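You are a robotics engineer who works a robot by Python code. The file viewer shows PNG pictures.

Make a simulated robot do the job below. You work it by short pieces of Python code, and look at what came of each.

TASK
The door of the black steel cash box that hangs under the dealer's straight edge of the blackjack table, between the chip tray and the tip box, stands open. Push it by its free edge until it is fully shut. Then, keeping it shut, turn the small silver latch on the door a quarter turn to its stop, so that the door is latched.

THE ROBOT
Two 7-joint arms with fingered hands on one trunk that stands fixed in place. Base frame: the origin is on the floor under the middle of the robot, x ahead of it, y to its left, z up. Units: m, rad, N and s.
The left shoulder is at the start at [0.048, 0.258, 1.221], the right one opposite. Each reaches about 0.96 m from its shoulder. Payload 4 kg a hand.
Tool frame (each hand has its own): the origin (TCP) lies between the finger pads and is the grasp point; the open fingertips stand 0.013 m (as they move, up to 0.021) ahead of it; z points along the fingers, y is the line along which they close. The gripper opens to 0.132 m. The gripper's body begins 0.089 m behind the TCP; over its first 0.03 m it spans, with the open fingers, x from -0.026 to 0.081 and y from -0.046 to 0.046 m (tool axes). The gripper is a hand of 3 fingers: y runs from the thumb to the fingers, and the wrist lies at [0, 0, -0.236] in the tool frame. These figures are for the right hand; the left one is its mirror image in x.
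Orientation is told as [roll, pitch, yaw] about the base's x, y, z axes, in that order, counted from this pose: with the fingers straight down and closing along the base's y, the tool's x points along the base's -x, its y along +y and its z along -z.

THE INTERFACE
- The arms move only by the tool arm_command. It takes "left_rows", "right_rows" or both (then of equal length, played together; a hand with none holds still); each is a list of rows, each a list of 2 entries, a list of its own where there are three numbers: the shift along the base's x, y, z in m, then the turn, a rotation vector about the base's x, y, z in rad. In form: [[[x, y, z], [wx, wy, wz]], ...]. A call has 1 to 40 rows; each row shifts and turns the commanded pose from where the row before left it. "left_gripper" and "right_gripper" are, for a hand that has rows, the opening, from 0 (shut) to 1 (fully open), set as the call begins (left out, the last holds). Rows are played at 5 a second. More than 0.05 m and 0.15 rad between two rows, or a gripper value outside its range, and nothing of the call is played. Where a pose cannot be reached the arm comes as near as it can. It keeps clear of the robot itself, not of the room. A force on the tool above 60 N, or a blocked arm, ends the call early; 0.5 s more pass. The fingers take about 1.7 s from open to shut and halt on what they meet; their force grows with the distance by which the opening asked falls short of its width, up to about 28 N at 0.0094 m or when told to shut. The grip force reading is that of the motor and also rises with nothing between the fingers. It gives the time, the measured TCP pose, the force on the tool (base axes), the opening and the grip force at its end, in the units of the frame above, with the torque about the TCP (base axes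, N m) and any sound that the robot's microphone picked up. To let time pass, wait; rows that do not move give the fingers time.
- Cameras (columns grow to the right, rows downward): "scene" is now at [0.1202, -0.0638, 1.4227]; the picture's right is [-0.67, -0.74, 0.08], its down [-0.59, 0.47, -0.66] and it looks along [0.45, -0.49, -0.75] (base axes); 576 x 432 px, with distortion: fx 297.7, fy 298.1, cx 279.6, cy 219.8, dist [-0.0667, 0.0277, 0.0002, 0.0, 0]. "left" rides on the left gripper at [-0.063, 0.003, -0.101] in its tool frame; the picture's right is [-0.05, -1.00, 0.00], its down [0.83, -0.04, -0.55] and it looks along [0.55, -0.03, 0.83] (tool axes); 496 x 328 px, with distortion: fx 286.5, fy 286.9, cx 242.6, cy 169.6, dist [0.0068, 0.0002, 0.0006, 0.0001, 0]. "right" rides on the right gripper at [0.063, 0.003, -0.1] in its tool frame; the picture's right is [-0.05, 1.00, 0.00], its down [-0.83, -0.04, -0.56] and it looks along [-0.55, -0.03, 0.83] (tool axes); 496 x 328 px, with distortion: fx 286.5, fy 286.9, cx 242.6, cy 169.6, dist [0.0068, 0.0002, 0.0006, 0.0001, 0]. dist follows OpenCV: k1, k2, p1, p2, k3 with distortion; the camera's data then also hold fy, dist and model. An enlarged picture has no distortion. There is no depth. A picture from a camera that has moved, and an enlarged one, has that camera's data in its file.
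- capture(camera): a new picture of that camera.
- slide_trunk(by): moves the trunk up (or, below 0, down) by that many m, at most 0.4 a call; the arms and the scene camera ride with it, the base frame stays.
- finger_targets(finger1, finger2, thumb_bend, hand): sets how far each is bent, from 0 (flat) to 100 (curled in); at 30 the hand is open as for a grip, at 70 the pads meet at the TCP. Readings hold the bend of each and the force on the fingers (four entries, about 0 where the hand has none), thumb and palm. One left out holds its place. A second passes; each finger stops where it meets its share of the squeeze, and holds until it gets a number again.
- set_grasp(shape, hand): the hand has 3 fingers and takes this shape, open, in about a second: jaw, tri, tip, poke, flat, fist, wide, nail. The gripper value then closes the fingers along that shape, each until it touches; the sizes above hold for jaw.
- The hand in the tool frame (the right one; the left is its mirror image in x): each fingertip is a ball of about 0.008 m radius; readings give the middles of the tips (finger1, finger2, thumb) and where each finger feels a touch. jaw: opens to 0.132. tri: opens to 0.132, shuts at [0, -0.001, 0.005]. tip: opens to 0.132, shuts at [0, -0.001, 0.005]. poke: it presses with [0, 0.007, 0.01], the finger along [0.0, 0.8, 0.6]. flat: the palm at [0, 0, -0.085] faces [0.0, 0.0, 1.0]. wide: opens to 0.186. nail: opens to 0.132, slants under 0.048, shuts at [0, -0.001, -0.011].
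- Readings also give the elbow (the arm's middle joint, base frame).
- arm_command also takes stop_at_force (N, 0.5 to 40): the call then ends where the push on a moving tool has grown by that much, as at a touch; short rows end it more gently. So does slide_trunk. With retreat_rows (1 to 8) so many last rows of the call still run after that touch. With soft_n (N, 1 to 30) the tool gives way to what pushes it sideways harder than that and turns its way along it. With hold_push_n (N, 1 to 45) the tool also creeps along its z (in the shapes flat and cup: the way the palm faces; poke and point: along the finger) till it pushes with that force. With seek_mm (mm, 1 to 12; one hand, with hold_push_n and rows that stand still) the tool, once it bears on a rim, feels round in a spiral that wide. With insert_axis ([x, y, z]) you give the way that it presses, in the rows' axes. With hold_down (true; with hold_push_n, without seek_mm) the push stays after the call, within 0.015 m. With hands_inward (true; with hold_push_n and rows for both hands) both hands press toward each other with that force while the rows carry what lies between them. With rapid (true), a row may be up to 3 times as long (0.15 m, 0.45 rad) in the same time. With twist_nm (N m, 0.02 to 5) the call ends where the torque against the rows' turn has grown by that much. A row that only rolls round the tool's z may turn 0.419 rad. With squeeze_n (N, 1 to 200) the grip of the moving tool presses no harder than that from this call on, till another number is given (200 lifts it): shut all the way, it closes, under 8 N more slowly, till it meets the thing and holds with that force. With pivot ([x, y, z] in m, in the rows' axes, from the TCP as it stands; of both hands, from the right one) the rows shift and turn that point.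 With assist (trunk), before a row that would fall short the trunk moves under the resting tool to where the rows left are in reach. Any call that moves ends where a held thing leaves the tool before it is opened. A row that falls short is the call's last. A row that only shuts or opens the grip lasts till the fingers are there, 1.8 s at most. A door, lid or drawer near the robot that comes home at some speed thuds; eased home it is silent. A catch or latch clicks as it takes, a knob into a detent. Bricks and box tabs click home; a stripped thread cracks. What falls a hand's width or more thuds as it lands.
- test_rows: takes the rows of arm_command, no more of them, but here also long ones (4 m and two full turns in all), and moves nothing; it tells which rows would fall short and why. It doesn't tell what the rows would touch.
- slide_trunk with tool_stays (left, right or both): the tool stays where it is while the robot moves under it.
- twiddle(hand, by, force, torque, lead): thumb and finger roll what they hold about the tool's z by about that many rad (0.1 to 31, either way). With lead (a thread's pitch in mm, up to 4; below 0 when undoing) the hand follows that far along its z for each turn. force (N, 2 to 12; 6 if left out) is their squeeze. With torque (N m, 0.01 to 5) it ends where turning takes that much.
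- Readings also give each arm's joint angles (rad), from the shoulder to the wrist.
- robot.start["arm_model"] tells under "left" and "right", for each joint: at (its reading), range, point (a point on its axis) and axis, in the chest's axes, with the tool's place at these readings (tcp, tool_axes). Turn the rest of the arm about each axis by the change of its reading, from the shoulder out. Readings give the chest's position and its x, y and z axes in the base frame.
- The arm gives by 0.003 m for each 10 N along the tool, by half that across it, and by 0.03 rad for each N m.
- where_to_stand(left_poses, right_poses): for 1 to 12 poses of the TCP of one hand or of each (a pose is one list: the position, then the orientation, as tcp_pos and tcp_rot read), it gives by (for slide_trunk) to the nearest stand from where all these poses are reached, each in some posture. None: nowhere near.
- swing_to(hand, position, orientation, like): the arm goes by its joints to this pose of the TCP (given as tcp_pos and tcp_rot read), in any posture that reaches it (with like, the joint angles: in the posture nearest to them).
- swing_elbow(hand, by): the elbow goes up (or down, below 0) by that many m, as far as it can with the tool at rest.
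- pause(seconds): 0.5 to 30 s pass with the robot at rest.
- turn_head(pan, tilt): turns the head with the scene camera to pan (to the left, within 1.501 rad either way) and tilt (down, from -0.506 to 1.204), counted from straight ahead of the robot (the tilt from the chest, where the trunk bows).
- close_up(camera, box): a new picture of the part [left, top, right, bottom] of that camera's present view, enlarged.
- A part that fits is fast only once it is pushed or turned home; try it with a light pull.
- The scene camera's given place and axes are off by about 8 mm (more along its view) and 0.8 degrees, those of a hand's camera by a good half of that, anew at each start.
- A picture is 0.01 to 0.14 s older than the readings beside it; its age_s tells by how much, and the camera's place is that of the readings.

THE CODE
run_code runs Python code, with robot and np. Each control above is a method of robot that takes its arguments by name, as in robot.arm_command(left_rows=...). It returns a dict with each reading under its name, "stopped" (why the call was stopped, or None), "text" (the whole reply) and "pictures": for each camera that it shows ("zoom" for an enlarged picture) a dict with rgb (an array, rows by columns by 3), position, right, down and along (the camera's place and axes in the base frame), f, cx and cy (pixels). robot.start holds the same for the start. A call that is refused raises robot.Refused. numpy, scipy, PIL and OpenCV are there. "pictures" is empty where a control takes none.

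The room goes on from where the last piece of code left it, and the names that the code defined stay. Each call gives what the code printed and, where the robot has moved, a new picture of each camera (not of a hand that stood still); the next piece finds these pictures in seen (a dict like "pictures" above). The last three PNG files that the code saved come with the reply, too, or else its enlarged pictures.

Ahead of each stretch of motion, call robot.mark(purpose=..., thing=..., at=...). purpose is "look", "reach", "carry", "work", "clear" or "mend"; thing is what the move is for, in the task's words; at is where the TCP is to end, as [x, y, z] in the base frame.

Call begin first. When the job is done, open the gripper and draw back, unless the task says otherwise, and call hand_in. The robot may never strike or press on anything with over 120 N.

Request:
begin()

```text
The code runs in /workdir/runs/start0.
time_s: 0.0
left_tcp_pos: [0.4087, -0.0696, 0.7426]
left_tcp_rot: [0.002, 0.0, -0.001]
left_wrist_force: [0.7, -0.9, 0.1]
left_moment: [-0.03, 0.01, 0.02]
left_opening: 0.1318
left_grasp_force: 0.0
left_shape: jaw
left_bend: [30.0, 30.0, 30.0]
left_finger forces: [0.1, 0.1, 0.0, 0.1, 0.0, 0.0]
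left_fingertips: [[-0.0109, 0.0736, 0.0052], [0.012, 0.0734, 0.0052], [-0.0003, -0.0746, 0.0036]]
left_joint angles: [0.361, -0.103, -0.948, 1.648, 0.148, -1.871, 2.559]
left_elbow: [0.1475, 0.1984, 0.8979]
right_tcp_pos: [0.2247, -0.3484, 0.7343]
right_tcp_rot: [0.0, 0.002, 0.001]
right_wrist_force: [-1.9, -0.1, 1.0]
right_moment: [0.0, 0.01, 0.01]
right_opening: 0.1317
right_grasp_force: 0.0
right_shape: jaw
right_bend: [30.0, 30.0, 30.0]
right_finger forces: [0.1, 0.1, 0.1, 0.0, 0.0, 0.0]
right_fingertips: [[0.0124, 0.0741, 0.0051], [-0.0115, 0.0744, 0.0045], [0.0007, -0.0743, 0.0038]]
right_joint angles: [-0.173, 1.635, -0.869, 2.513, 0.518, -0.942, -0.278]
right_elbow: [0.0669, -0.5992, 1.2125]
trunk travel left (down, up): [-0.252, 0.209]
chest position: [0.0103, -0.0022, 1.2241]
chest axes: [[0.9933, 0.0002, -0.1154], [0.0, 1.0, 0.0021], [0.1154, -0.0021, 0.9933]]
head pan, tilt: [-0.742, 0.764]
at 0 s; pictures: scene, right, left
```

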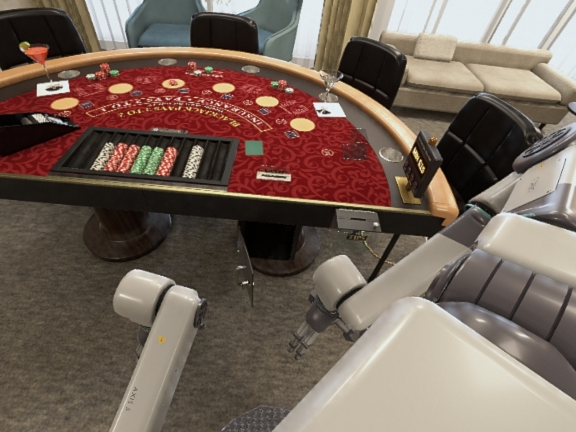

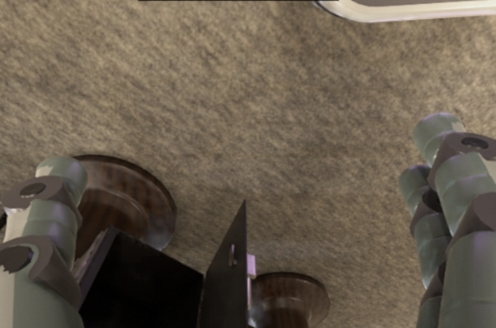

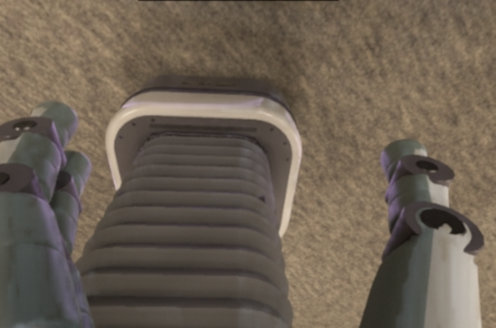

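```python
import numpy as np
from PIL import Image
print(robot.start.keys())
for k,p in robot.start['pictures'].items():
    print(k,{a:(b if a!='rgb' else b.shape) for a,b in p.items()})
print(robot.start['arm_model'])
r=robot.close_up(camera='scene',box=[210,200,330,320])
Z1=r['pictures']['zoom']
print({a:(b if a!='rgb' else b.shape) for a,b in Z1.items()})
r=robot.close_up(camera='right',box=[60,180,300,328])
Z2=r['pictures']['zoom']
print({a:(b if a!='rgb' else b.shape) for a,b in Z2.items()})
```

```text
dict_keys(['stopped', 'text', 'time_s', 'left_tcp_pos', 'left_tcp_rot', 'left_wrist_force', 'left_moment', 'left_opening', 'left_grasp_force', 'left_shape', 'left_bend', 'left_finger forces', 'left_fingertips', 'left_joint angles', 'left_elbow', 'right_tcp_pos', 'right_tcp_rot', 'right_wrist_force', 'right_moment', 'right_opening', 'right_grasp_force', 'right_shape', 'right_bend', 'right_finger forces', 'right_fingertips', 'right_joint angles', 'right_elbow', 'trunk travel left (down, up)', 'chest position', 'chest axes', 'head pan, tilt', 'pictures', 'arm_model'])
scene {'position': array([ 0.1202, -0.0638,  1.4227]), 'right': array([-0.6716, -0.7369,  0.0765]), 'down': array([-0.5899,  0.4695, -0.6569]), 'along': array([ 0.4482, -0.4863, -0.7501]), 'f': 297.7, 'cx': 279.6, 'cy': 219.8, 'fy': 298.1, 'dist': array([-0.0667,  0.0277,  0.0002,  0.    ,  0.    ]), 'model': 'radial', 'age_s': 0.123, 'rgb': (432, 576, 3)}
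right {'position': array([ 0.1621, -0.3448,  0.8355]), 'right': array([0.053 , 0.9986, 0.001 ]), 'down': array([ 0.8313, -0.0448,  0.5541]), 'along': array([ 0.5533, -0.0286, -0.8325]), 'f': 286.5, 'cx': 242.6, 'cy': 169.6, 'fy': 286.9, 'dist': array([0.0068, 0.0002, 0.0006, 0.0001, 0.    ]), 'model': 'radial', 'age_s': 0.112, 'rgb': (328, 496, 3)}
left {'position': array([ 0.4725, -0.0675,  0.8433]), 'right': array([ 5.270e-02, -9.986e-01, -5.000e-04]), 'down': array([-0.8294, -0.044 ,  0.557 ]), 'along': array([-0.5562, -0.0289, -0.8305]), 'f': 286.5, 'cx': 242.6, 'cy': 169.6, 'fy': 286.9, 'dist': array([0.0068, 0.0002, 0.0006, 0.0001, 0.    ]), 'model': 'radial', 'age_s': 0.112, 'rgb': (328, 496, 3)}
{'left': {'at': [0.36111, -0.1028, -0.94736, 1.64689, 0.14765, -1.87029, 2.55883], 'range': [[-1.15192, 2.96706], [-0.40143, 2.56563], [-2.56563, 2.56563], [0.03491, 2.51327], [-2.86234, 2.86234], [-2.00713, 2.00713], [-3.00197, 3.00197]], 'point': [[0.0376, 0.1872, 0.0003], [0.0376, 0.2608, 0.0001], [0.0736, 0.2501, -0.0946], [0.1738, 0.1998, -0.3066], [0.2443, 0.0996, -0.2926], [0.4218, -0.0663, -0.196], [0.4282, -0.0665, -0.2507]], 'axis': [[-0.0002, -1.0, 0.0021], [0.9348, 0.0005, 0.355], [-0.3531, 0.1047, 0.9297], [-0.7804, -0.5811, -0.231], [-0.4877, 0.7968, -0.3568], [-0.8295, -0.5504, -0.0952], [-0.1162, 0.0033, 0.9932]], 'slides': [False, False, False, False, False, False, False], 'tcp': [0.4493, -0.0671, -0.4308], 'tool_axes': [[-0.9932, -0.0001, -0.1162], [0.0003, 1.0, -0.0032], [0.1162, -0.0033, -0.9932]]}, 'right': {'at': [-0.17366, 1.6359, -0.8697, 2.51275, 0.51749, -0.94318, -0.27751], 'range': [[-1.15192, 2.96706], [-0.40143, 2.56563], [-2.56563, 2.56563], [0.03491, 2.51327], [-2.86234, 2.86234], [-2.00713, 2.00713], [-3.00197, 3.00197]], 'point': [[0.0375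, -0.182, 0.0011], [0.0375, -0.2556, 0.0012], [0.0386, -0.3572, 0.008], [0.0571, -0.5961, -0.0035], [0.1045, -0.5233, -0.0909], [0.2398, -0.3445, -0.2255], [0.2462, -0.3447, -0.2801]], 'axis': [[-0.0002, -1.0, 0.0021], [-0.9853, 0.0006, 0.1708], [0.0109, -0.9978, 0.0661], [0.8629, 0.0428, 0.5036], [0.2885, 0.7765, -0.5602], [0.9552, -0.2738, 0.1123], [0.1158, -0.0033, -0.9933]], 'slides': [False, False, False, False, False, False, False], 'tcp': [0.2672, -0.3453, -0.4602], 'tool_axes': [[-0.9933, -0.0002, -0.1158], [0.0002, 1.0, -0.0033], [0.1158, -0.0033, -0.9933]]}}
{'position': array([ 0.1202, -0.0638,  1.4227]), 'right': array([-0.6716, -0.7369,  0.0765]), 'down': array([-0.5899,  0.4695, -0.6569]), 'along': array([ 0.4482, -0.4863, -0.7501]), 'f': 1070.9, 'cx': 323.0, 'cy': 71.3, 'age_s': 0.123, 'rgb': (435, 576, 3)}
{'position': array([ 0.1621, -0.3448,  0.8355]), 'right': array([0.053 , 0.9986, 0.001 ]), 'down': array([ 0.8313, -0.0448,  0.5541]), 'along': array([ 0.5533, -0.0286, -0.8325]), 'f': 593.3, 'cx': 377.0, 'cy': -11.9, 'age_s': 0.112, 'rgb': (324, 496, 3)}
at 0 s; pictures: 002_zoom.png, 003_zoom.png
```

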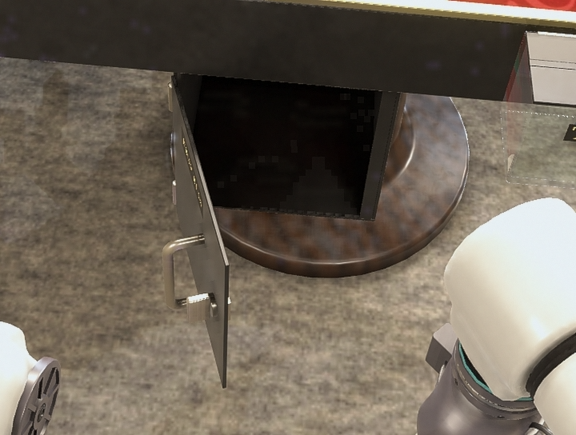

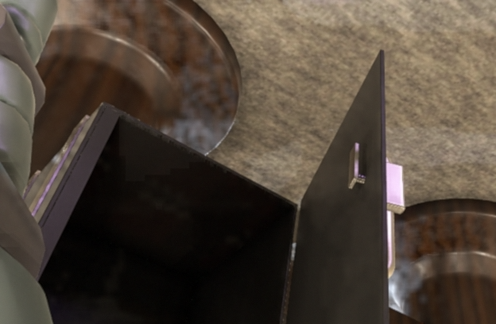

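```python
import cv2
def up(p,s,name,gamma=1.0):
    im=p['rgb'].astype(float)/255
    im=(im**gamma*255).astype(np.uint8)
    im=cv2.resize(im,None,fx=s,fy=s,interpolation=cv2.INTER_CUBIC)
    Image.fromarray(im).save(name)
Z3=robot.close_up(camera='scene',box=[215,250,287,314])['pictures']['zoom']
Z4=robot.close_up(camera='right',box=[190,190,310,328])['pictures']['zoom']
for z in (Z3,Z4): print({a:(b if a!='rgb' else b.shape) for a,b in z.items()})
up(Z1,2,'a.png',0.6);up(Z3,2,'b.png',0.8);up(Z2,2,'c.png',0.6)
```

```text
{'position': array([ 0.1202, -0.0638,  1.4227]), 'right': array([-0.6716, -0.7369,  0.0765]), 'down': array([-0.5899,  0.4695, -0.6569]), 'along': array([ 0.4482, -0.4863, -0.7501]), 'f': 1999.8, 'cx': 481.8, 'cy': -202.7, 'age_s': 0.123, 'rgb': (435, 576, 3)}
{'position': array([ 0.1621, -0.3448,  0.8355]), 'right': array([0.053 , 0.9986, 0.001 ]), 'down': array([ 0.8313, -0.0448,  0.5541]), 'along': array([ 0.5533, -0.0286, -0.8325]), 'f': 676.8, 'cx': 230.5, 'cy': -48.3, 'age_s': 0.112, 'rgb': (324, 496, 3)}
at 0 s; pictures: a.png, b.png, c.png
```

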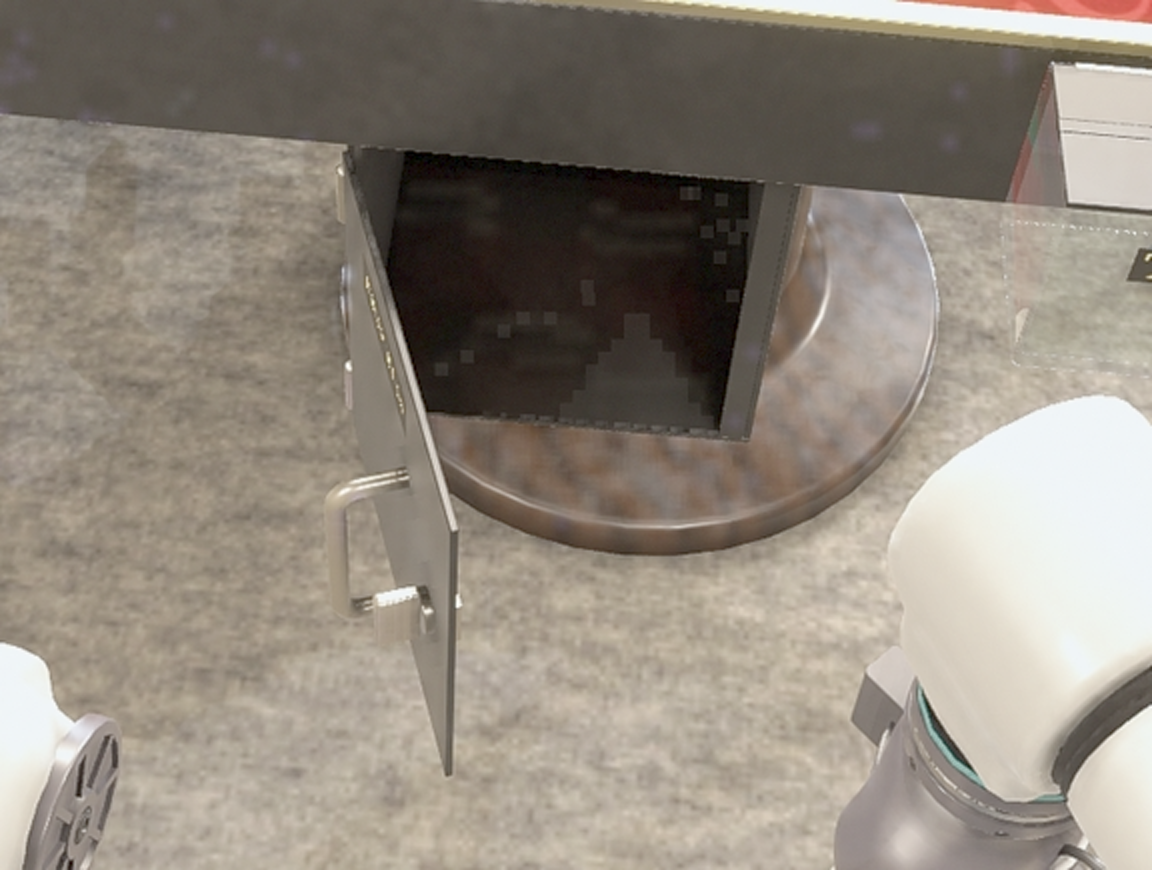

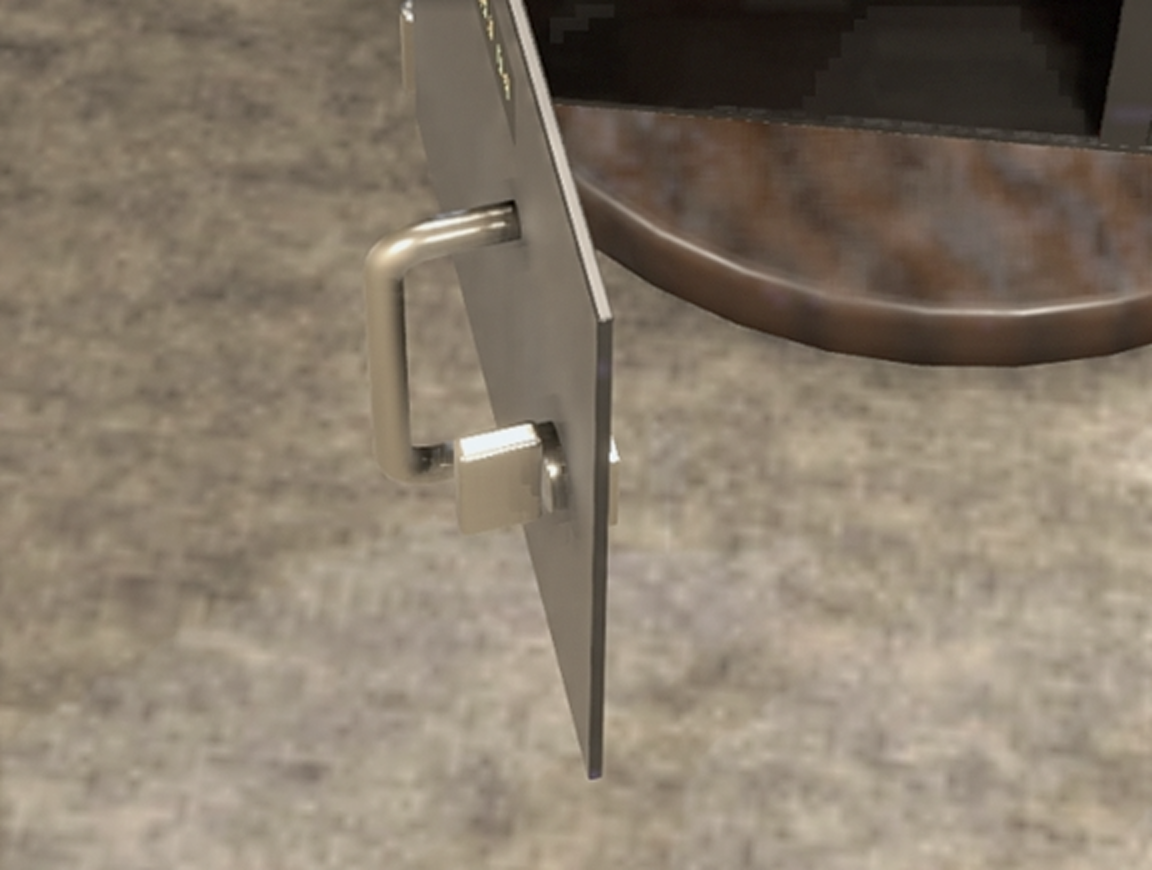

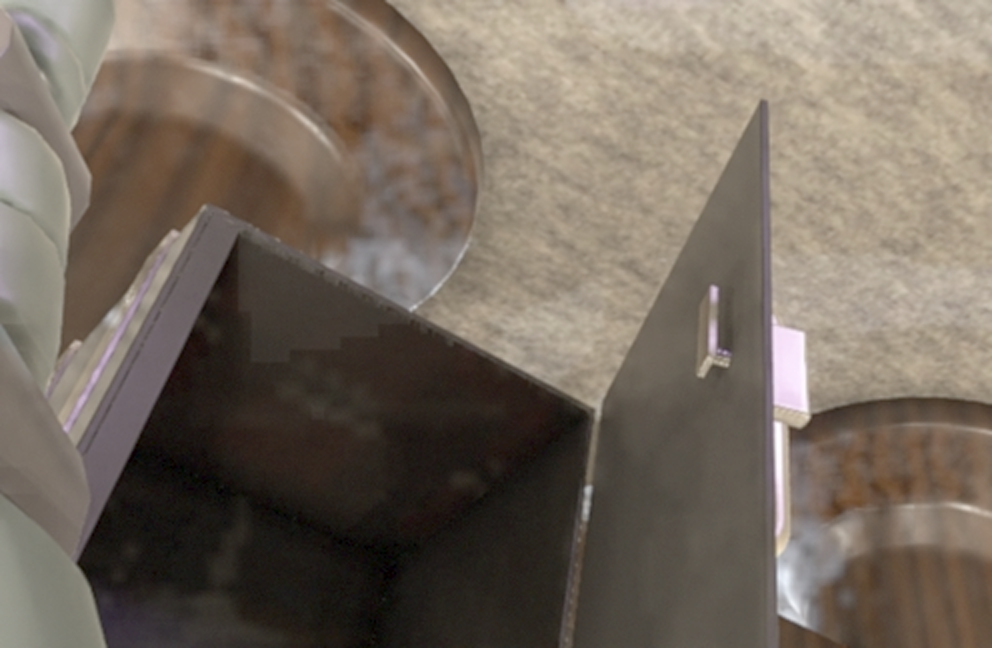

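```python
def ray(p,u,v):
    if 'dist' in p:
        K=np.array([[p['f'],0,p['cx']],[0,p.get('fy',p['f']),p['cy']],[0,0,1]])
        x,y=cv2.undistortPoints(np.array([[[u,v]]],float),K,np.array(p['dist'],float))[0,0]
    else:
        x=(u-p['cx'])/p['f'];y=(v-p['cy'])/p['f']
    d=np.array(p['along'])+x*np.array(p['right'])+y*np.array(p['down'])
    return np.array(p['position']),d/np.linalg.norm(d)
def tri(*rs):
    A=np.zeros((3,3));b=np.zeros(3)
    for o,d in rs:
        M=np.eye(3)-np.outer(d,d);A+=M;b+=M@o
    P=np.linalg.solve(A,b)
    return P.round(4),[round(float(np.linalg.norm(np.cross(P-o,d))),4) for o,d in rs]
def proj(p,P):
    q=np.array(P)-p['position']
    x=q@p['right']/(q@p['along']);y=q@p['down']/(q@p['along'])
    if 'dist' in p:
        r2=x*x+y*y;k=1+p['dist'][0]*r2+p['dist'][1]*r2*r2
        return np.array([p['cx']+p['f']*x*k,p['cy']+p['fy']*y*k])
    return np.array([p['cx']+p['f']*x,p['cy']+p['f']*y])
def atz(r,z):
    o,d=r;return (o+d*(z-o[2])/d[2]).round(4)
def h(u,v): return (u-0.5)/2,(v-0.5)/2
print('door low free',tri(ray(Z3,*h(595,778)),ray(Z2,*h(764,100))))
print('box low right',tri(ray(Z1,*h(749,440)),ray(Z2,*h(206,206))))
print('box low right inner',tri(ray(Z1,*h(720,430)),ray(Z2,*h(240,232))))
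print('latch outer top near',tri(ray(Z3,*h(459,460)),ray(Z2,*h(809,414))))
print('latch outer bot near',tri(ray(Z3,*h(463,533)),ray(Z2,*h(804,333))))
print('hinge low',tri(ray(Z3,*h(420,125)),ray(Z2,*h(601,405))))
for z in [0.45,0.5,0.55,0.6,0.65,0.7,0.75]:
    print(z,'top free',atz(ray(Z3,*h(604,320)),z),'top hinge',atz(ray(Z1,*h(348,152)),z))
```

```text
door low free (array([ 0.4617, -0.3511,  0.4663]), [0.007, 0.007])
box low right (array([ 0.494 , -0.5799,  0.4853]), [0.0047, 0.0047])
box low right inner (array([ 0.5079, -0.5707,  0.4867]), [0.0038, 0.0038])
latch outer top near (array([ 0.4988, -0.3397,  0.5866]), [0.0055, 0.0055])
latch outer bot near (array([ 0.4982, -0.3398,  0.5532]), [0.0061, 0.0061])
hinge low (array([ 0.6394, -0.4353,  0.4744]), [0.0086, 0.0086])
0.45 top free [ 0.5663 -0.4356  0.45  ] top hinge [ 0.8073 -0.55    0.45  ]
0.5 top free [ 0.5433 -0.4165  0.5   ] top hinge [ 0.772 -0.525  0.5  ]
0.55 top free [ 0.5204 -0.3974  0.55  ] top hinge [ 0.7367 -0.5     0.55  ]
0.6 top free [ 0.4975 -0.3783  0.6   ] top hinge [ 0.7014 -0.475   0.6   ]
0.65 top free [ 0.4746 -0.3592  0.65  ] top hinge [ 0.6661 -0.4501  0.65  ]
0.7 top free [ 0.4516 -0.34    0.7   ] top hinge [ 0.6307 -0.4251  0.7   ]
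0.75 top free [ 0.4287 -0.3209  0.75  ] top hinge [ 0.5954 -0.4001  0.75  ]
at 0 s; pictures: none, as the robot has not moved
```

```python
from scipy.spatial.transform import Rotation as Rot
R0=np.diag([-1.,1,-1])
def Rof(rpy): return Rot.from_euler('xyz',rpy).as_matrix()@R0
def rpyof(R): return Rot.from_matrix(R@R0.T).as_euler('xyz')
def mkR(z,x):
    z=np.array(z,float);z/=np.linalg.norm(z);x=np.array(x,float);x=x-z*(x@z);x/=np.linalg.norm(x)
    return np.c_[x,np.cross(z,x),z]
S0=robot.start['pictures']['scene'];RC0=robot.start['pictures']['right']
Z5=robot.close_up(camera='scene',box=[270,290,350,370])['pictures']['zoom']
Z6=robot.close_up(camera='scene',box=[220,170,420,290])['pictures']['zoom']
st=robot.start
Rr=Rof(st['right_tcp_rot'])
im=cv2.resize(Z5['rgb'],None,fx=2,fy=2,interpolation=cv2.INTER_CUBIC)
for t in st['right_fingertips']:
    P=np.array(st['right_tcp_pos'])+Rr@np.array(t)
    uv=proj(Z5,P)*2+0.5;print(uv, proj(RC0,P));cv2.circle(im,tuple(int(a) for a in uv),4,(255,0,0),-1)
Image.fromarray(im).save('a.png');up(Z6,2,'b.png',0.7)
im=cv2.resize(RC0['rgb'],None,fx=2,fy=2,interpolation=cv2.INTER_CUBIC)
for t in st['right_fingertips']:
    P=np.array(st['right_tcp_pos'])+Rr@np.array(t)
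    uv=proj(RC0,P)*2+0.5;cv2.circle(im,tuple(int(a) for a in uv),4,(255,0,0),-1)
Image.fromarray(im).save('c.png')
zin=np.array([.707,-.707,0])
for nm,x in [('up',[0,0,1]),('down',[0,0,-1]),('hinge',[1,1,0]),('free',[-1,-1,0])]:
    R=mkR(zin,x)
    print(nm,robot.where_to_stand(right_poses=[[0.51,-0.54,0.57]+list(rpyof(R))])['text'])
for z in [[.4,-.8,-.4],[.5,-.8,-.3],[.6,-.75,-.2]]:
    R=mkR(z,[0,0,1])
    print('left',z,robot.where_to_stand(left_poses=[[0.51,-0.56,0.65]+list(rpyof(R))])['text'])
```

```text
[439.49871017 689.51578686] [426.16054532 118.22989299]
[360.81725077 601.1931289 ] [411.20581092 169.09370672]
[850.83349031 212.27864757] [ 69.67511735 162.22691255]
solution.py:74: UserWarning: Gimbal lock detected. Setting third angle to zero since it is not possible to uniquely determine all angles.
up by: -0.2
down by: -0.2
hinge by: -0.2
free by: -0.2
left [0.4, -0.8, -0.4] by: None
left [0.5, -0.8, -0.3] by: None
left [0.6, -0.75, -0.2] by: None
at 0 s; pictures: scene, a.png, b.png, c.png
```

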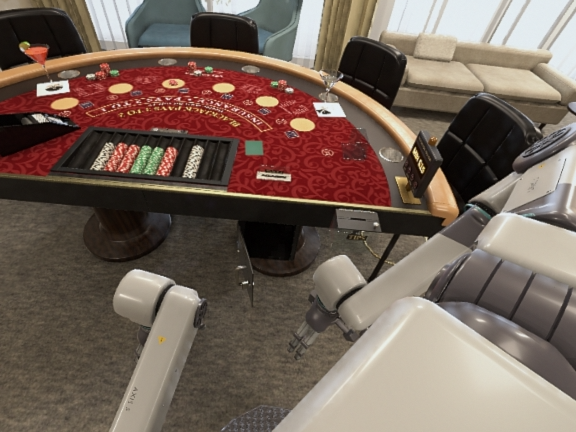

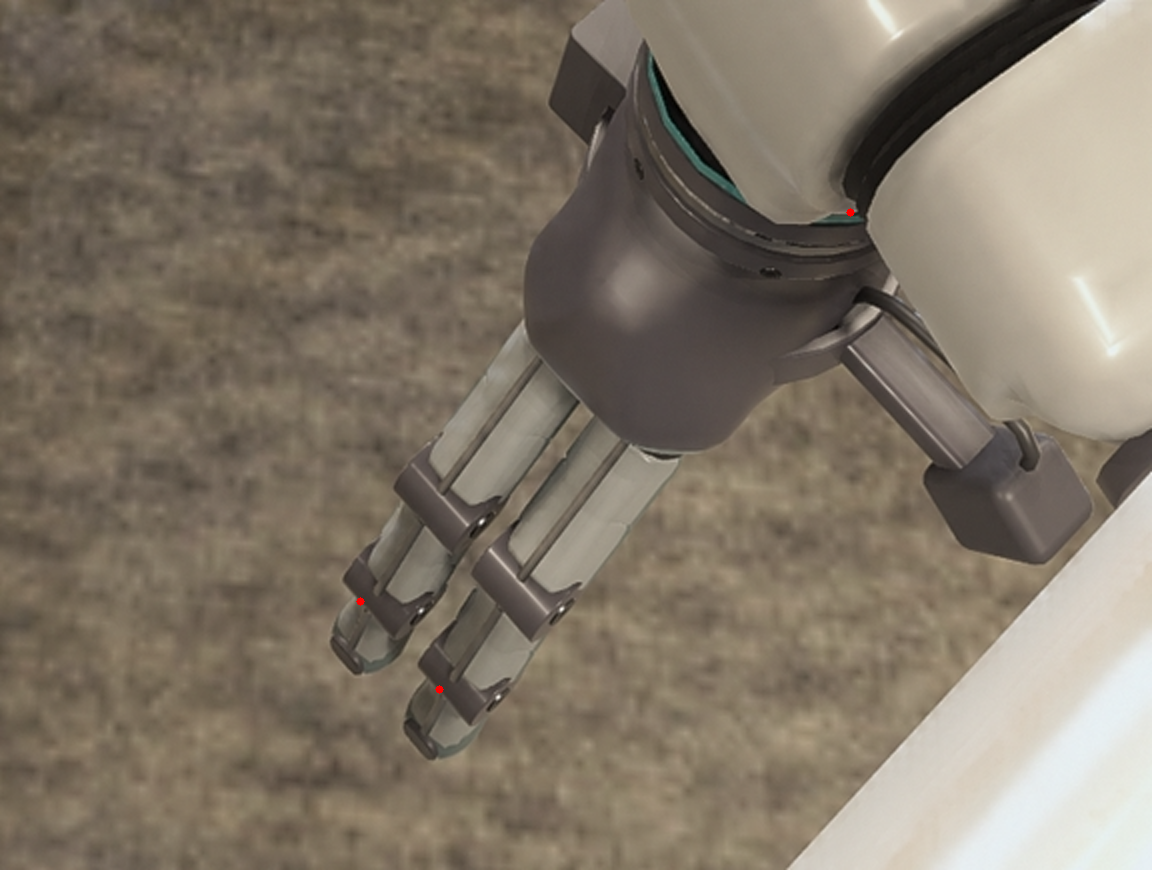

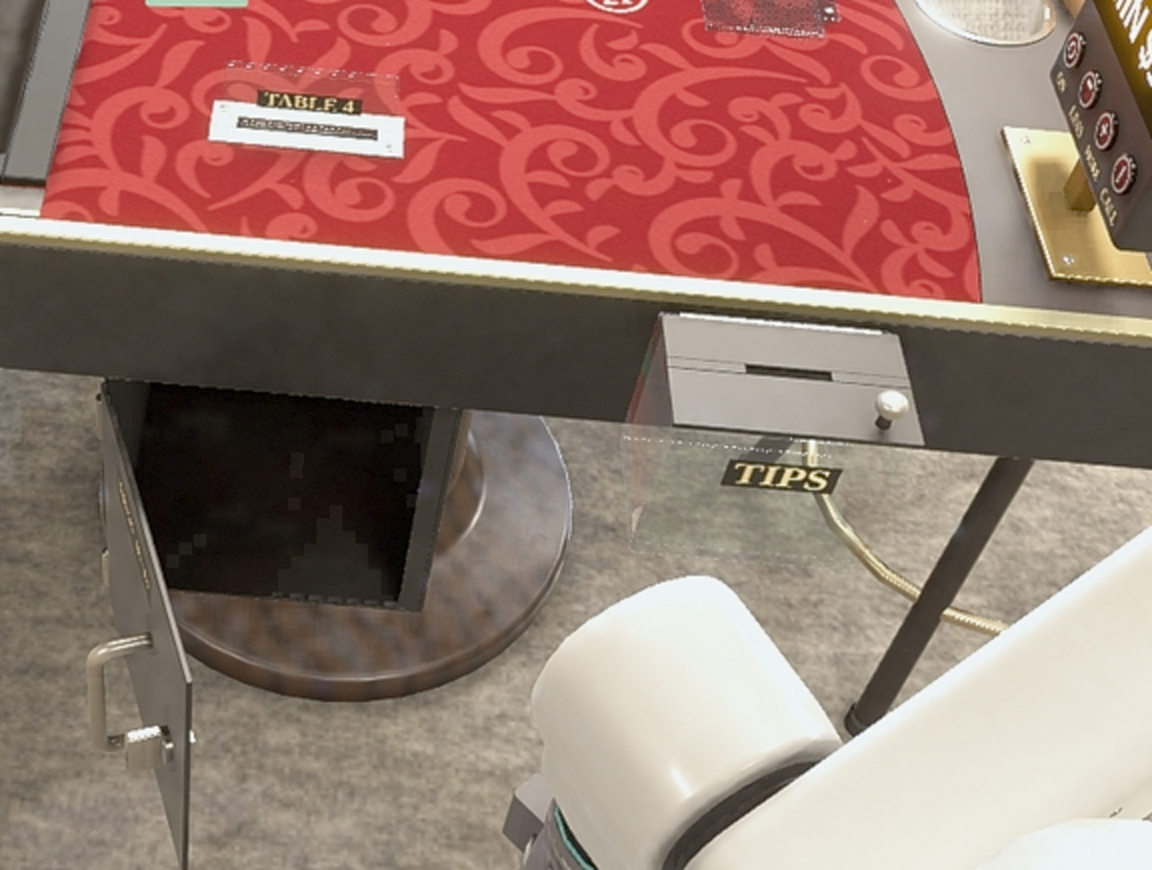

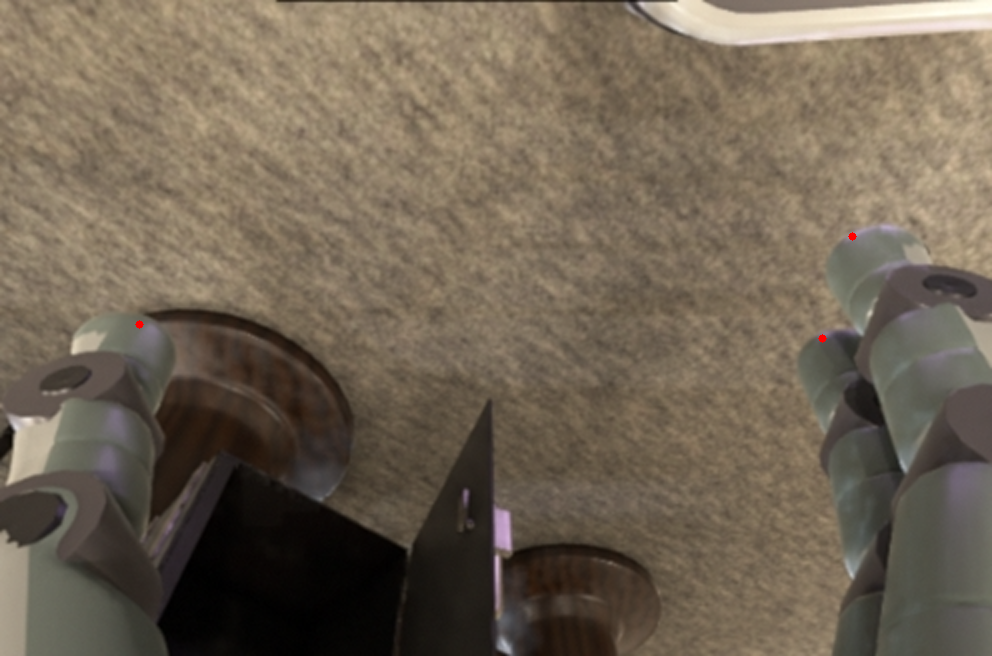

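```python
from scipy.optimize import least_squares
def adj(p,e):
    q=dict(p);R=Rot.from_rotvec(e[3:]).as_matrix()
    q['position']=p['position']+e[:3]
    for k in('right','down','along'):q[k]=R@p[k]
    return q
names='hx hy ac ao W z0 z1 ls lz lh ln lt hs hn hz0 hz1 Wb'.split()
x0=np.array([.64,-.43,np.radians(225),np.radians(155),.2,.47,.68,.17,.57,.033,.03,.008,.14,.035,.53,.63,.2])
def DP(m,s,n,z,a=None):
    a=m['ao'] if a is None else a
    d=np.array([np.cos(a),np.sin(a),0]);nn=np.array([np.sin(a),-np.cos(a),0])
    return np.array([m['hx'],m['hy'],z])+s*d+n*nn
tips=[np.array(st['right_tcp_pos'])+Rr@np.array(t) for t in st['right_fingertips']]
def res(x):
    m=dict(zip(names,x));es=x[len(names):len(names)+6];er=x[len(names)+6:]
    r=[]
    def ob(p,e,P,u,v,s=1.): r.extend((proj(adj(p,e),P)-np.array(h(u,v)))/s)
    ob(Z3,es,DP(m,m['W'],0,m['z1']),597,321);ob(Z3,es,DP(m,m['W'],0,m['z0']),589,777)
    ob(Z1,es,DP(m,0,0,m['z1']),345,153,1.5);ob(Z3,es,DP(m,0,0,m['z0']),420,130,4)
    ob(Z2,er,DP(m,m['W'],0,m['z0']),767,101);ob(Z2,er,DP(m,0,-.003,m['z0']),603,403,2)
    ob(Z1,es,DP(m,m['Wb'],-.004,m['z0'],m['ac']),749,440);ob(Z2,er,DP(m,m['Wb'],-.004,m['z0'],m['ac']),206,206)
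    a=m['ls']+m['lt']/2;b=m['ls']-m['lt']/2;t=m['lz']+m['lh']/2;bt=m['lz']-m['lh']/2
    ob(Z3,es,DP(m,a,m['ln'],t),459,461,2);ob(Z3,es,DP(m,b,m['ln'],t),453,439,2);ob(Z3,es,DP(m,a,m['ln'],bt),461,535,2)
    ob(Z2,er,DP(m,a,m['ln'],t),810,414);ob(Z2,er,DP(m,b,m['ln'],t),803,430);ob(Z2,er,DP(m,a,m['ln'],bt),805,333)
    ob(Z3,es,DP(m,m['hs'],0,m['hz1']),517,219,2);ob(Z3,es,DP(m,m['hs'],m['hn'],m['hz1']),383,252,3);ob(Z3,es,DP(m,m['hs'],m['hn'],m['hz0']),393,470,3)
    ob(Z5,es,tips[0],436,735,4);ob(Z5,es,tips[1],362,648,4)
    r.append((m['Wb']-m['W'])/.004)
    r.append((m['lz']-(m['z0']+m['z1'])/2)/.01);r.append(((m['hz0']+m['hz1'])/2-m['lz'])/.01)
    r.extend(es/np.array([.005]*3+[.008]*3));r.extend(er/np.array([.003]*3+[.005]*3))
    return np.array(r)
so=least_squares(res,np.r_[x0,np.zeros(12)])
sd=np.sqrt(np.diag(np.linalg.inv(so.jac.T@so.jac)))
M=dict(zip(names,so.x));ES=so.x[len(names):len(names)+6];ER=so.x[len(names)+6:]
for n,a,b in zip(names,so.x,sd):print(n,round(a,4),round(b,4))
print(np.degrees([M['ac'],M['ao']]),ES.round(4),ER.round(4));print(so.fun.round(1))
Z6a=adj(Z6,ES)
def hit(r,P,n):
    o,d=r;return o+d*((P-o)@n)/(d@n)
def loc(m,P,a=None):
    a=m['ac'] if a is None else a
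    q=P-np.array([m['hx'],m['hy'],0]);return np.array([q@[np.cos(a),np.sin(a),0],q@[np.sin(a),-np.cos(a),0],q[2]]).round(4)
for z in (.68,.69,.70):
  print('apron low',z,[loc(M,atz(ray(Z6a,*h(u,v)),z)) for u,v in[(0,368),(620,420),(1150,466)]])
for z in (.74,.76,.78,.8):
  print('apron top',z,[loc(M,atz(ray(Z6a,*h(u,v)),z)) for u,v in[(0,243),(1150,345)]],'tip',[loc(M,atz(ray(Z6a,*h(u,v)),z)) for u,v in[(662,315),(672,425),(925,446)]])
```

```text
hx 0.6551 0.0058
hy -0.441 0.004
ac 3.9589 0.0095
ao 2.7013 0.0069
W 0.2055 0.0027
z0 0.4634 0.0067
z1 0.6823 0.0052
ls 0.1738 0.0032
lz 0.5677 0.0051
lh 0.0346 0.0011
ln 0.0254 0.0006
lt 0.007 0.001
hs 0.131 0.0045
hn 0.0334 0.0012
hz0 0.506 0.0093
hz1 0.6093 0.0078
Wb 0.2108 0.0027
[226.82838963 154.77470862] [ 0.0016 -0.0014  0.0013 -0.0065 -0.006   0.001 ] [ 0.0004  0.001  -0.0004  0.0025  0.0016 -0.0001]
[-0.  -0.   0.1  0.1 -0.5  0.1 -0.  -1.2  0.4  0.1 -0.3 -0.8 -0.3  0.1
 -0.   0.1 -0.   0.5 -0.2 -0.4  0.1  0.1  0.   1.  -0.6 -1.   0.5  0.
  0.8  0.2 -0.3 -0.4  0.2 -0.2  0.2  0.1 -0.4 -0.2  1.3 -0.5 -1.   0.3
 -0.3  0.3 -0.8 -0.8  0.1  0.1  0.3 -0.1  0.5  0.3 -0. ]
apron low 0.68 [array([-0.06  , -0.0099,  0.68  ]), array([3.035e-01, 6.000e-04, 6.800e-01]), array([0.62 , 0.011, 0.68 ])]
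apron low 0.69 [array([-0.058 , -0.0011,  0.69  ]), array([0.3006, 0.0092, 0.69  ]), array([0.6129, 0.0194, 0.69  ])]
apron low 0.7 [array([-0.056 ,  0.0077,  0.7   ]), array([0.2978, 0.0179, 0.7   ]), array([0.6058, 0.028 , 0.7   ])]
apron top 0.74 [array([-0.0619, -0.0521,  0.74  ]), array([ 0.6062, -0.0302,  0.74  ])] tip [array([ 0.3186, -0.0289,  0.74  ]), array([0.3146, 0.0539, 0.74  ]), array([0.4533, 0.0578, 0.74  ])]
apron top 0.76 [array([-0.0575, -0.0318,  0.76  ]), array([ 0.5911, -0.0105,  0.76  ])] tip [array([ 0.3119, -0.0091,  0.76  ]), array([0.3081, 0.0712, 0.76  ]), array([0.4427, 0.0749, 0.76  ])]
apron top 0.78 [array([-0.053 , -0.0113,  0.78  ]), array([0.576 , 0.0093, 0.78  ])] tip [array([0.3053, 0.0106, 0.78  ]), array([0.3016, 0.0885, 0.78  ]), array([0.4321, 0.0921, 0.78  ])]
apron top 0.8 [array([-0.0485,  0.0091,  0.8   ]), array([0.5609, 0.0291, 0.8   ])] tip [array([0.2986, 0.0303, 0.8   ]), array([0.295 , 0.1059, 0.8   ]), array([0.4215, 0.1093, 0.8   ])]
at 0 s; pictures: none, as the robot has not moved
```

```python
AM=robot.start['arm_model']
def fk(side,q,cp,ca,pts=False):
    a=AM[side];R=np.eye(3);t=np.zeros(3);P=[]
    for i in range(7):
        p=np.array(a['point'][i]);ax=np.array(a['axis'][i]);ax=ax/np.linalg.norm(ax)
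        P.append(R@p+t)
        Ri=Rot.from_rotvec(ax*(q[i]-a['at'][i])).as_matrix()
        t=R@(p-Ri@p)+t;R=R@Ri
    C=np.array(ca).T;cp=np.array(cp)
    pos=cp+C@(R@np.array(a['tcp'])+t);Rt=C@R@np.array(a['tool_axes']).T
    if pts:return pos,Rt,[cp+C@p for p in P]
    return pos,Rt
def ik(side,pos,R,q0,cp,ca,w=0.02):
    lo,hi=np.array(AM[side]['range']).T
    def f(q):
        p,Rt=fk(side,q,cp,ca)
        return np.r_[(p-pos)*10,Rot.from_matrix(Rt@R.T).as_rotvec()*2,w*(q-q0),w*0.3*((q-(lo+hi)/2)/((hi-lo)/2))**5]
    s=least_squares(f,np.clip(q0,lo+1e-3,hi-1e-3),bounds=(lo,hi))
    return s.x,np.linalg.norm(s.fun[:3])/10,np.linalg.norm(s.fun[3:6])/2
cp=np.array(st['chest position']);ca=st['chest axes']
print(fk('right',st['right_joint angles'],cp,ca))
cp2=cp+[0,0,-.2]
from scipy.spatial.transform import Slerp
def zdir(deg,pitch=0): return np.array([np.cos(np.radians(deg))*np.cos(pitch),np.sin(np.radians(deg))*np.cos(pitch),-np.sin(pitch)])
def track(way,q,cp,ca,n=8):
    for (p0,Ra),(p1,Rb) in zip(way[:-1],way[1:]):
        sl=Slerp([0,1],Rot.from_matrix([Ra,Rb]))
        for u in np.linspace(0,1,n+1)[1:]:
            q,e1,e2=ik('right',p0+(p1-p0)*u,sl(u).as_matrix(),q,cp,ca)
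        print(q.round(2),round(e1,4),round(e2,3),'elbow',fk('right',q,cp,ca,True)[2][3].round(2))
    return q
M['ac']=np.radians(225.5)
Pl=DP(M,M['ls'],.015,M['lz'],M['ac']);print(Pl)
for xs in (1,-1):
  for yaw0 in(-60,-80):
    Rs=mkR(zdir(yaw0),[0,0,xs]);Re=mkR(zdir(-45),[0,0,xs])
    way=[(np.array(st['right_tcp_pos'])+[0,0,-.2],Rr),(DP(M,.195,.04,.568),Rs),(DP(M,.195,.01,.568,np.radians(190)),mkR(zdir((yaw0-45)/2),[0,0,xs])),(Pl,Re),(Pl,Re@Rot.from_euler('z',-np.pi/2).as_matrix())]
    print(xs,yaw0);track(way,np.array(st['right_joint angles']),cp2,ca)
# finger joints in tool frame
def tl(P):return Rr.T@(P-np.array(st['right_tcp_pos']))
for nm,uv,x in[('thumb d',(65,379),.009),('thumb m',(30,517),.0105),('f1 d',(948,286),.022)]:
    print(nm,tl(hit(ray(RC0,*h(*uv)),np.array(st['right_tcp_pos'])+Rr@[x,0,0],Rr[:,0])).round(4))
```

```text
(array([ 0.22318988, -0.34569148,  0.73561314]), array([[-1.00000687e+00, -2.62621250e-04,  1.67197017e-03],
       [-2.33529265e-04,  1.00000699e+00,  1.16171477e-03],
       [-1.67294537e-03,  1.15123661e-03, -1.00001388e+00]]))
[ 0.52256318 -0.55448158  0.56773565]
1 -60
[ 1.39  0.3  -2.57  1.61  0.66 -2.01 -1.74] 0.0156 0.119 elbow [ 0.36 -0.34  0.9 ]
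[ 1.18  0.8  -2.44  1.67 -0.06 -2.01 -1.91] 0.0 0.0 elbow [ 0.26 -0.49  0.88]
[ 1.08  0.98 -2.23  1.45 -0.38 -1.63 -2.  ] 0.0 0.0 elbow [ 0.21 -0.53  0.89]
[ 1.16  0.8  -2.57  1.29 -0.22 -1.73 -3.  ] 0.0254 0.351 elbow [ 0.25 -0.49  0.87]
1 -80
[ 1.41  0.13 -2.57  1.4   1.14 -2.01 -1.67] 0.0071 0.092 elbow [ 0.37 -0.28  0.9 ]
[ 1.32  0.67 -2.57  1.68  0.31 -2.01 -1.77] 0.007 0.045 elbow [ 0.3  -0.46  0.9 ]
[ 1.18  0.95 -2.38  1.47 -0.31 -1.66 -1.94] 0.0 0.0 elbow [ 0.23 -0.52  0.9 ]
[ 1.16  0.8  -2.57  1.29 -0.22 -1.73 -3.  ] 0.0254 0.351 elbow [ 0.25 -0.49  0.87]
-1 -60
[ 0.32  0.39 -1.05  1.3  -1.   -1.86  0.5 ] 0.0 0.0 elbow [ 0.13 -0.36  0.71]
[ 0.08  0.76 -0.88  1.52 -1.01 -1.61  0.63] 0.0 0.0 elbow [ 0.06 -0.47  0.76]
[ 0.15  0.88 -0.84  1.36 -1.   -1.31  0.77] 0.0 0.0 elbow [ 0.08 -0.51  0.79]
[ 0.26  0.95 -1.04  1.37 -0.9  -1.38 -0.75] 0.0 0.0 elbow [ 0.1  -0.52  0.8 ]
-1 -80
[ 0.4   0.15 -0.86  1.01 -0.99 -2.01  0.5 ] 0.0 0.0 elbow [ 0.16 -0.28  0.7 ]
[ 0.05  0.56 -0.68  1.43 -1.1  -1.63  0.52] 0.0 0.0 elbow [ 0.05 -0.42  0.72]
[ 0.05  0.81 -0.66  1.35 -1.11 -1.23  0.73] 0.0 0.0 elbow [ 0.06 -0.49  0.77]
[ 0.15  0.88 -0.84  1.36 -1.   -1.31 -0.8 ] 0.0 0.0 elbow [ 0.08 -0.51  0.79]
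thumb d [ 0.009  -0.0681 -0.0263]
thumb m [ 0.0105 -0.0532 -0.056 ]
f1 d [ 0.022   0.0646 -0.0319]
at 0 s; pictures: none, as the robot has not moved
```

```python
def handpose(m,a,skew,s=None,n=.008,D=.044,z=None):
    # thumb tip centre at (s,n) in the door frame, hand skewed toward the free edge
    s=m['W']-.012 if s is None else s
    z=m['lz'] if z is None else z
    yaw=np.degrees(a)+90+skew
    R=mkR(zdir(yaw),[0,0,-1])
    return DP(m,s,n,z,a)-R@np.array([0,-D/2,.008]),R
poses=[handpose(M,M['ao'],50,n=.04),handpose(M,M['ao'],50),handpose(M,np.radians(190),35),handpose(M,M['ac'],20)]
ax=-(DP(M,0,1,0,M['ac'])-DP(M,0,0,0,M['ac']))
Pa=DP(M,M['ls'],0,M['lz'],M['ac'])
Q=Rot.from_rotvec(-ax*np.pi/2*1.05).as_matrix()
poses.append((Pa+Q@(poses[-1][0]-Pa),Q@poses[-1][1]))
import warnings;warnings.filterwarnings('ignore')
for p,R in poses:print(p.round(3),R[:,2].round(2),R[:,0].round(2),np.abs(Rof(rpyof(R))-R).max().round(5))
print(robot.where_to_stand(right_poses=[list(p)+list(rpyof(R)) for p,R in poses])['text'])
for dz in(-.15,-.2,-.24):
    print(dz);track([(np.array(st['right_tcp_pos'])+[0,0,dz],Rr)]+poses,np.array(st['right_joint angles']),cp+[0,0,dz],ca)
```

```text
[ 0.514 -0.306  0.568] [ 0.42 -0.91 -0.  ] [ 0.  0. -1.] 0.0
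[ 0.5   -0.335  0.568] [ 0.42 -0.91 -0.  ] [ 0.  0. -1.] 0.0
[ 0.473 -0.446  0.568] [ 0.71 -0.71 -0.  ] [ 0.  0. -1.] 0.0
[ 0.516 -0.55   0.568] [ 0.91 -0.41 -0.  ] [ 0.  0. -1.] 0.0
[ 0.517 -0.549  0.569] [ 0.65 -0.68 -0.34] [-0.7  -0.71  0.08] 0.0
by: None
-0.15
[ 0.42  0.21 -1.09  0.94 -0.9  -1.86  0.64] 0.0 0.0 elbow [ 0.17 -0.3   0.75]
[ 0.33  0.25 -0.95  1.02 -1.02 -1.8   0.61] 0.0 0.0 elbow [ 0.14 -0.32  0.75]
[ 0.1   0.69 -0.93  1.34 -1.12 -1.48  0.75] 0.0 0.0 elbow [ 0.06 -0.45  0.79]
[ 0.17  0.97 -1.    1.18 -1.32 -1.1   1.18] 0.0 0.0 elbow [ 0.08 -0.52  0.86]
[ 0.32  1.03 -1.12  1.52 -0.55 -1.23 -0.94] 0.0 0.0 elbow [ 0.1  -0.53  0.88]
-0.2
[ 0.41  0.29 -1.06  1.16 -0.94 -1.91  0.51] 0.0 0.0 elbow [ 0.16 -0.33  0.71]
[ 0.28  0.3  -0.87  1.22 -1.1  -1.82  0.46] 0.0 0.0 elbow [ 0.12 -0.33  0.7 ]
[ 0.01  0.74 -0.8   1.53 -1.14 -1.47  0.62] 0.0 0.0 elbow [ 0.04 -0.47  0.75]
[ 0.03  1.06 -0.82  1.38 -1.29 -1.07  1.07] 0.0 0.0 elbow [ 0.05 -0.54  0.83]
[ 0.24  1.11 -0.99  1.68 -0.51 -1.26 -1.03] 0.0 0.0 elbow [ 0.09 -0.55  0.85]
-0.24
[ 0.4   0.34 -1.04  1.3  -0.96 -1.95  0.4 ] 0.0 0.0 elbow [ 0.16 -0.34  0.67]
[ 0.25  0.32 -0.82  1.36 -1.14 -1.83  0.35] 0.0 0.0 elbow [ 0.11 -0.34  0.66]
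[-0.05  0.76 -0.7   1.66 -1.14 -1.46  0.53] 0.0 0.0 elbow [ 0.03 -0.48  0.72]
[-0.08  1.13 -0.68  1.52 -1.25 -1.05  1.  ] 0.0 0.0 elbow [ 0.04 -0.56  0.82]
[ 0.17  1.16 -0.88  1.8  -0.47 -1.29 -1.1 ] 0.0 0.0 elbow [ 0.08 -0.56  0.83]
at 0 s; pictures: scene
```

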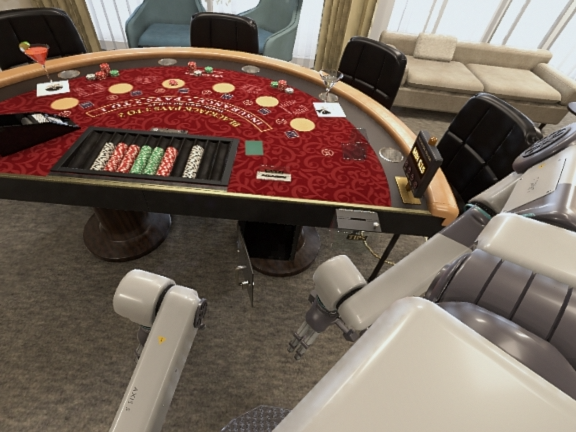

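```python
import io,contextlib
def L(p,R):return [float(a) for a in list(p)+list(rpyof(R))]
for p,R in poses:print(p.round(3),robot.where_to_stand(right_poses=[L(p,R)])['by'],robot.where_to_stand(right_poses=[L(p,R)],left_poses=[[.4,.2,.6,0,0,0]])['by'])
for sk in(40,50,55,60,70):
  for pit in (0,.15,.3):
    p,R=handpose(M,M['ao'],sk,n=.03);R=mkR(zdir(np.degrees(M['ao'])+90+sk,pit),[0,0,-1])
    print(sk,pit,robot.where_to_stand(right_poses=[L(p,R)])['by'],robot.where_to_stand(right_poses=[L(p,R)],left_poses=[[.4,.2,.6,0,0,0]])['by'])
```

```text
[ 0.514 -0.306  0.568] None None
[ 0.5   -0.335  0.568] None None
[ 0.473 -0.446  0.568] -0.1 -0.1
[ 0.516 -0.55   0.568] -0.2 -0.2
[ 0.517 -0.549  0.569] -0.1 -0.1
40 0 None None
40 0.15 None None
40 0.3 None None
50 0 None None
50 0.15 None None
50 0.3 None None
55 0 None None
55 0.15 None None
55 0.3 None None
60 0 None None
60 0.15 None None
60 0.3 0.0 0.0
70 0 -0.2 -0.2
70 0.15 None None
70 0.3 0.0 0.0
at 0 s; pictures: scene
```

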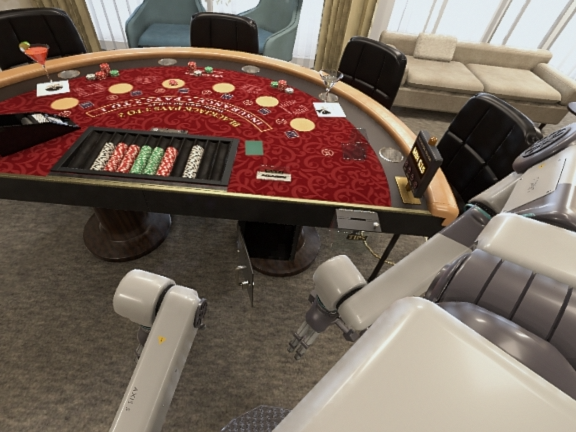

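```python
def rows_from(p,R,way):
    out=[]
    for p1,R1 in way:
        out.append([[float(a) for a in p1-p],[float(a) for a in Rot.from_matrix(R1@R.T).as_rotvec()]]);p,R=p1,R1
    return out
for dz in (.17,.2):
  way=[(p+[0,0,dz],R) for p,R in poses]
  rr=rows_from(np.array(st['right_tcp_pos']),Rr,way)
  print(dz,robot.test_rows(right_rows=rr)['text'])
  z=[[0,0,0],[0,0,0]]
  print(dz,robot.test_rows(right_rows=rr,left_rows=[[[-.03,.25,0.03],[0,0,0]]]+[z]*4)['text'])
```

```text
0.17 right hand would fall short: row 1, 2, 3 (row 1: the arm would meet the other arm; short by 0.047 m and 0.297 rad; another posture of the arm reaches the last pose; with assist the robot looks for a place from which the rows are in reach)
right fingertips at the last pose, as now bent (base frame): [[0.489, -0.546, 0.67], [0.506, -0.529, 0.669], [0.54, -0.565, 0.809]]
0.17 every row is in reach
left fingertips at the last pose, as now bent (base frame): [[0.39, 0.255, 0.769], [0.366, 0.255, 0.769], [0.378, 0.106, 0.77]]
right fingertips at the last pose, as now bent (base frame): [[0.489, -0.546, 0.67], [0.506, -0.529, 0.669], [0.54, -0.565, 0.809]]
0.2 right hand would fall short: row 1, 2, 3 (row 1: the arm would meet the other arm; short by 0.046 m and 0.297 rad; another posture of the arm reaches the last pose; with assist the robot looks for a place from which the rows are in reach)
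right fingertips at the last pose, as now bent (base frame): [[0.489, -0.546, 0.7], [0.506, -0.529, 0.699], [0.54, -0.565, 0.839]]
0.2 every row is in reach
left fingertips at the last pose, as now bent (base frame): [[0.39, 0.255, 0.769], [0.366, 0.255, 0.769], [0.378, 0.106, 0.77]]
right fingertips at the last pose, as now bent (base frame): [[0.489, -0.546, 0.7], [0.506, -0.529, 0.699], [0.54, -0.565, 0.839]]
at 0 s; pictures: scene
```

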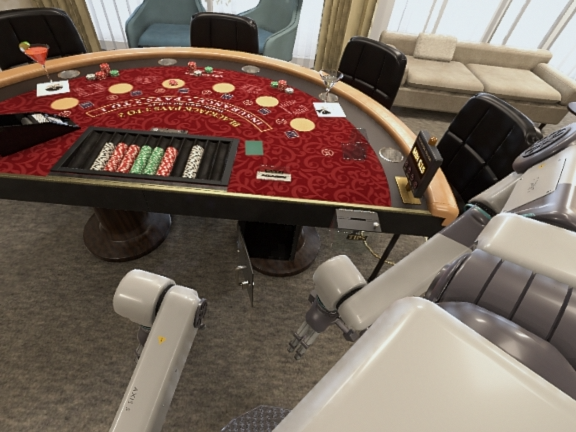

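```python
robot.mark(purpose='reach',thing='free edge of the cash box door',at=[0.225,-0.348,0.545])
r=robot.slide_trunk(by=-0.19);print(r['text'])
```

```text
time_s: 2.1
left_tcp_pos: [0.4074, -0.0693, 0.6191]
left_tcp_rot: [0.002, -0.002, -0.001]
left_wrist_force: [-0.4, -1.0, -0.4]
left_moment: [0.02, -0.03, -0.01]
left_opening: 0.1318
left_grasp_force: 0.0
left_shape: jaw
left_bend: [30.0, 30.0, 30.0]
left_finger forces: [0.0, 0.0, 0.1, 0.1, 0.0, 0.1]
left_fingertips: [[-0.0109, 0.0736, 0.0052], [0.012, 0.0734, 0.0052], [-0.0003, -0.0746, 0.0036]]
left_joint angles: [0.4, -0.094, -0.993, 1.801, 0.047, -1.943, 2.583]
left_elbow: [0.1604, 0.2012, 0.7475]
left hand out of reach, approached as far as the arm can: row 1 (row 1: the arm would meet the robot's body; short by 0.066 m and 0.0 rad)
right_tcp_pos: [0.1936, -0.3472, 0.5703]
right_tcp_rot: [0.0, 0.166, 0.001]
right_wrist_force: [0.4, 1.0, 0.9]
right_moment: [-0.04, -0.03, -0.04]
right_opening: 0.1317
right_grasp_force: 0.1
right_shape: jaw
right_bend: [30.0, 30.0, 30.0]
right_finger forces: [0.0, 0.1, 0.0, 0.1, 0.0, 0.0]
right_fingertips: [[0.0124, 0.0741, 0.0051], [-0.0115, 0.0744, 0.0045], [0.0007, -0.0743, 0.0038]]
right_joint angles: [-0.248, 1.63, -0.801, 2.506, 0.506, -0.942, -0.271]
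right_elbow: [0.1213, -0.5971, 1.0711]
trunk travel left (down, up): [-0.128, 0.334]
chest position: [0.0648, -0.0017, 1.0915]
chest axes: [[0.9606, 0.0005, -0.2781], [0.0, 1.0, 0.002], [0.2781, -0.0019, 0.9606]]
head pan, tilt: [-0.742, 0.764]
the right hand was carried 0.03 m aside
at 2 s; pictures: scene, right, left
```

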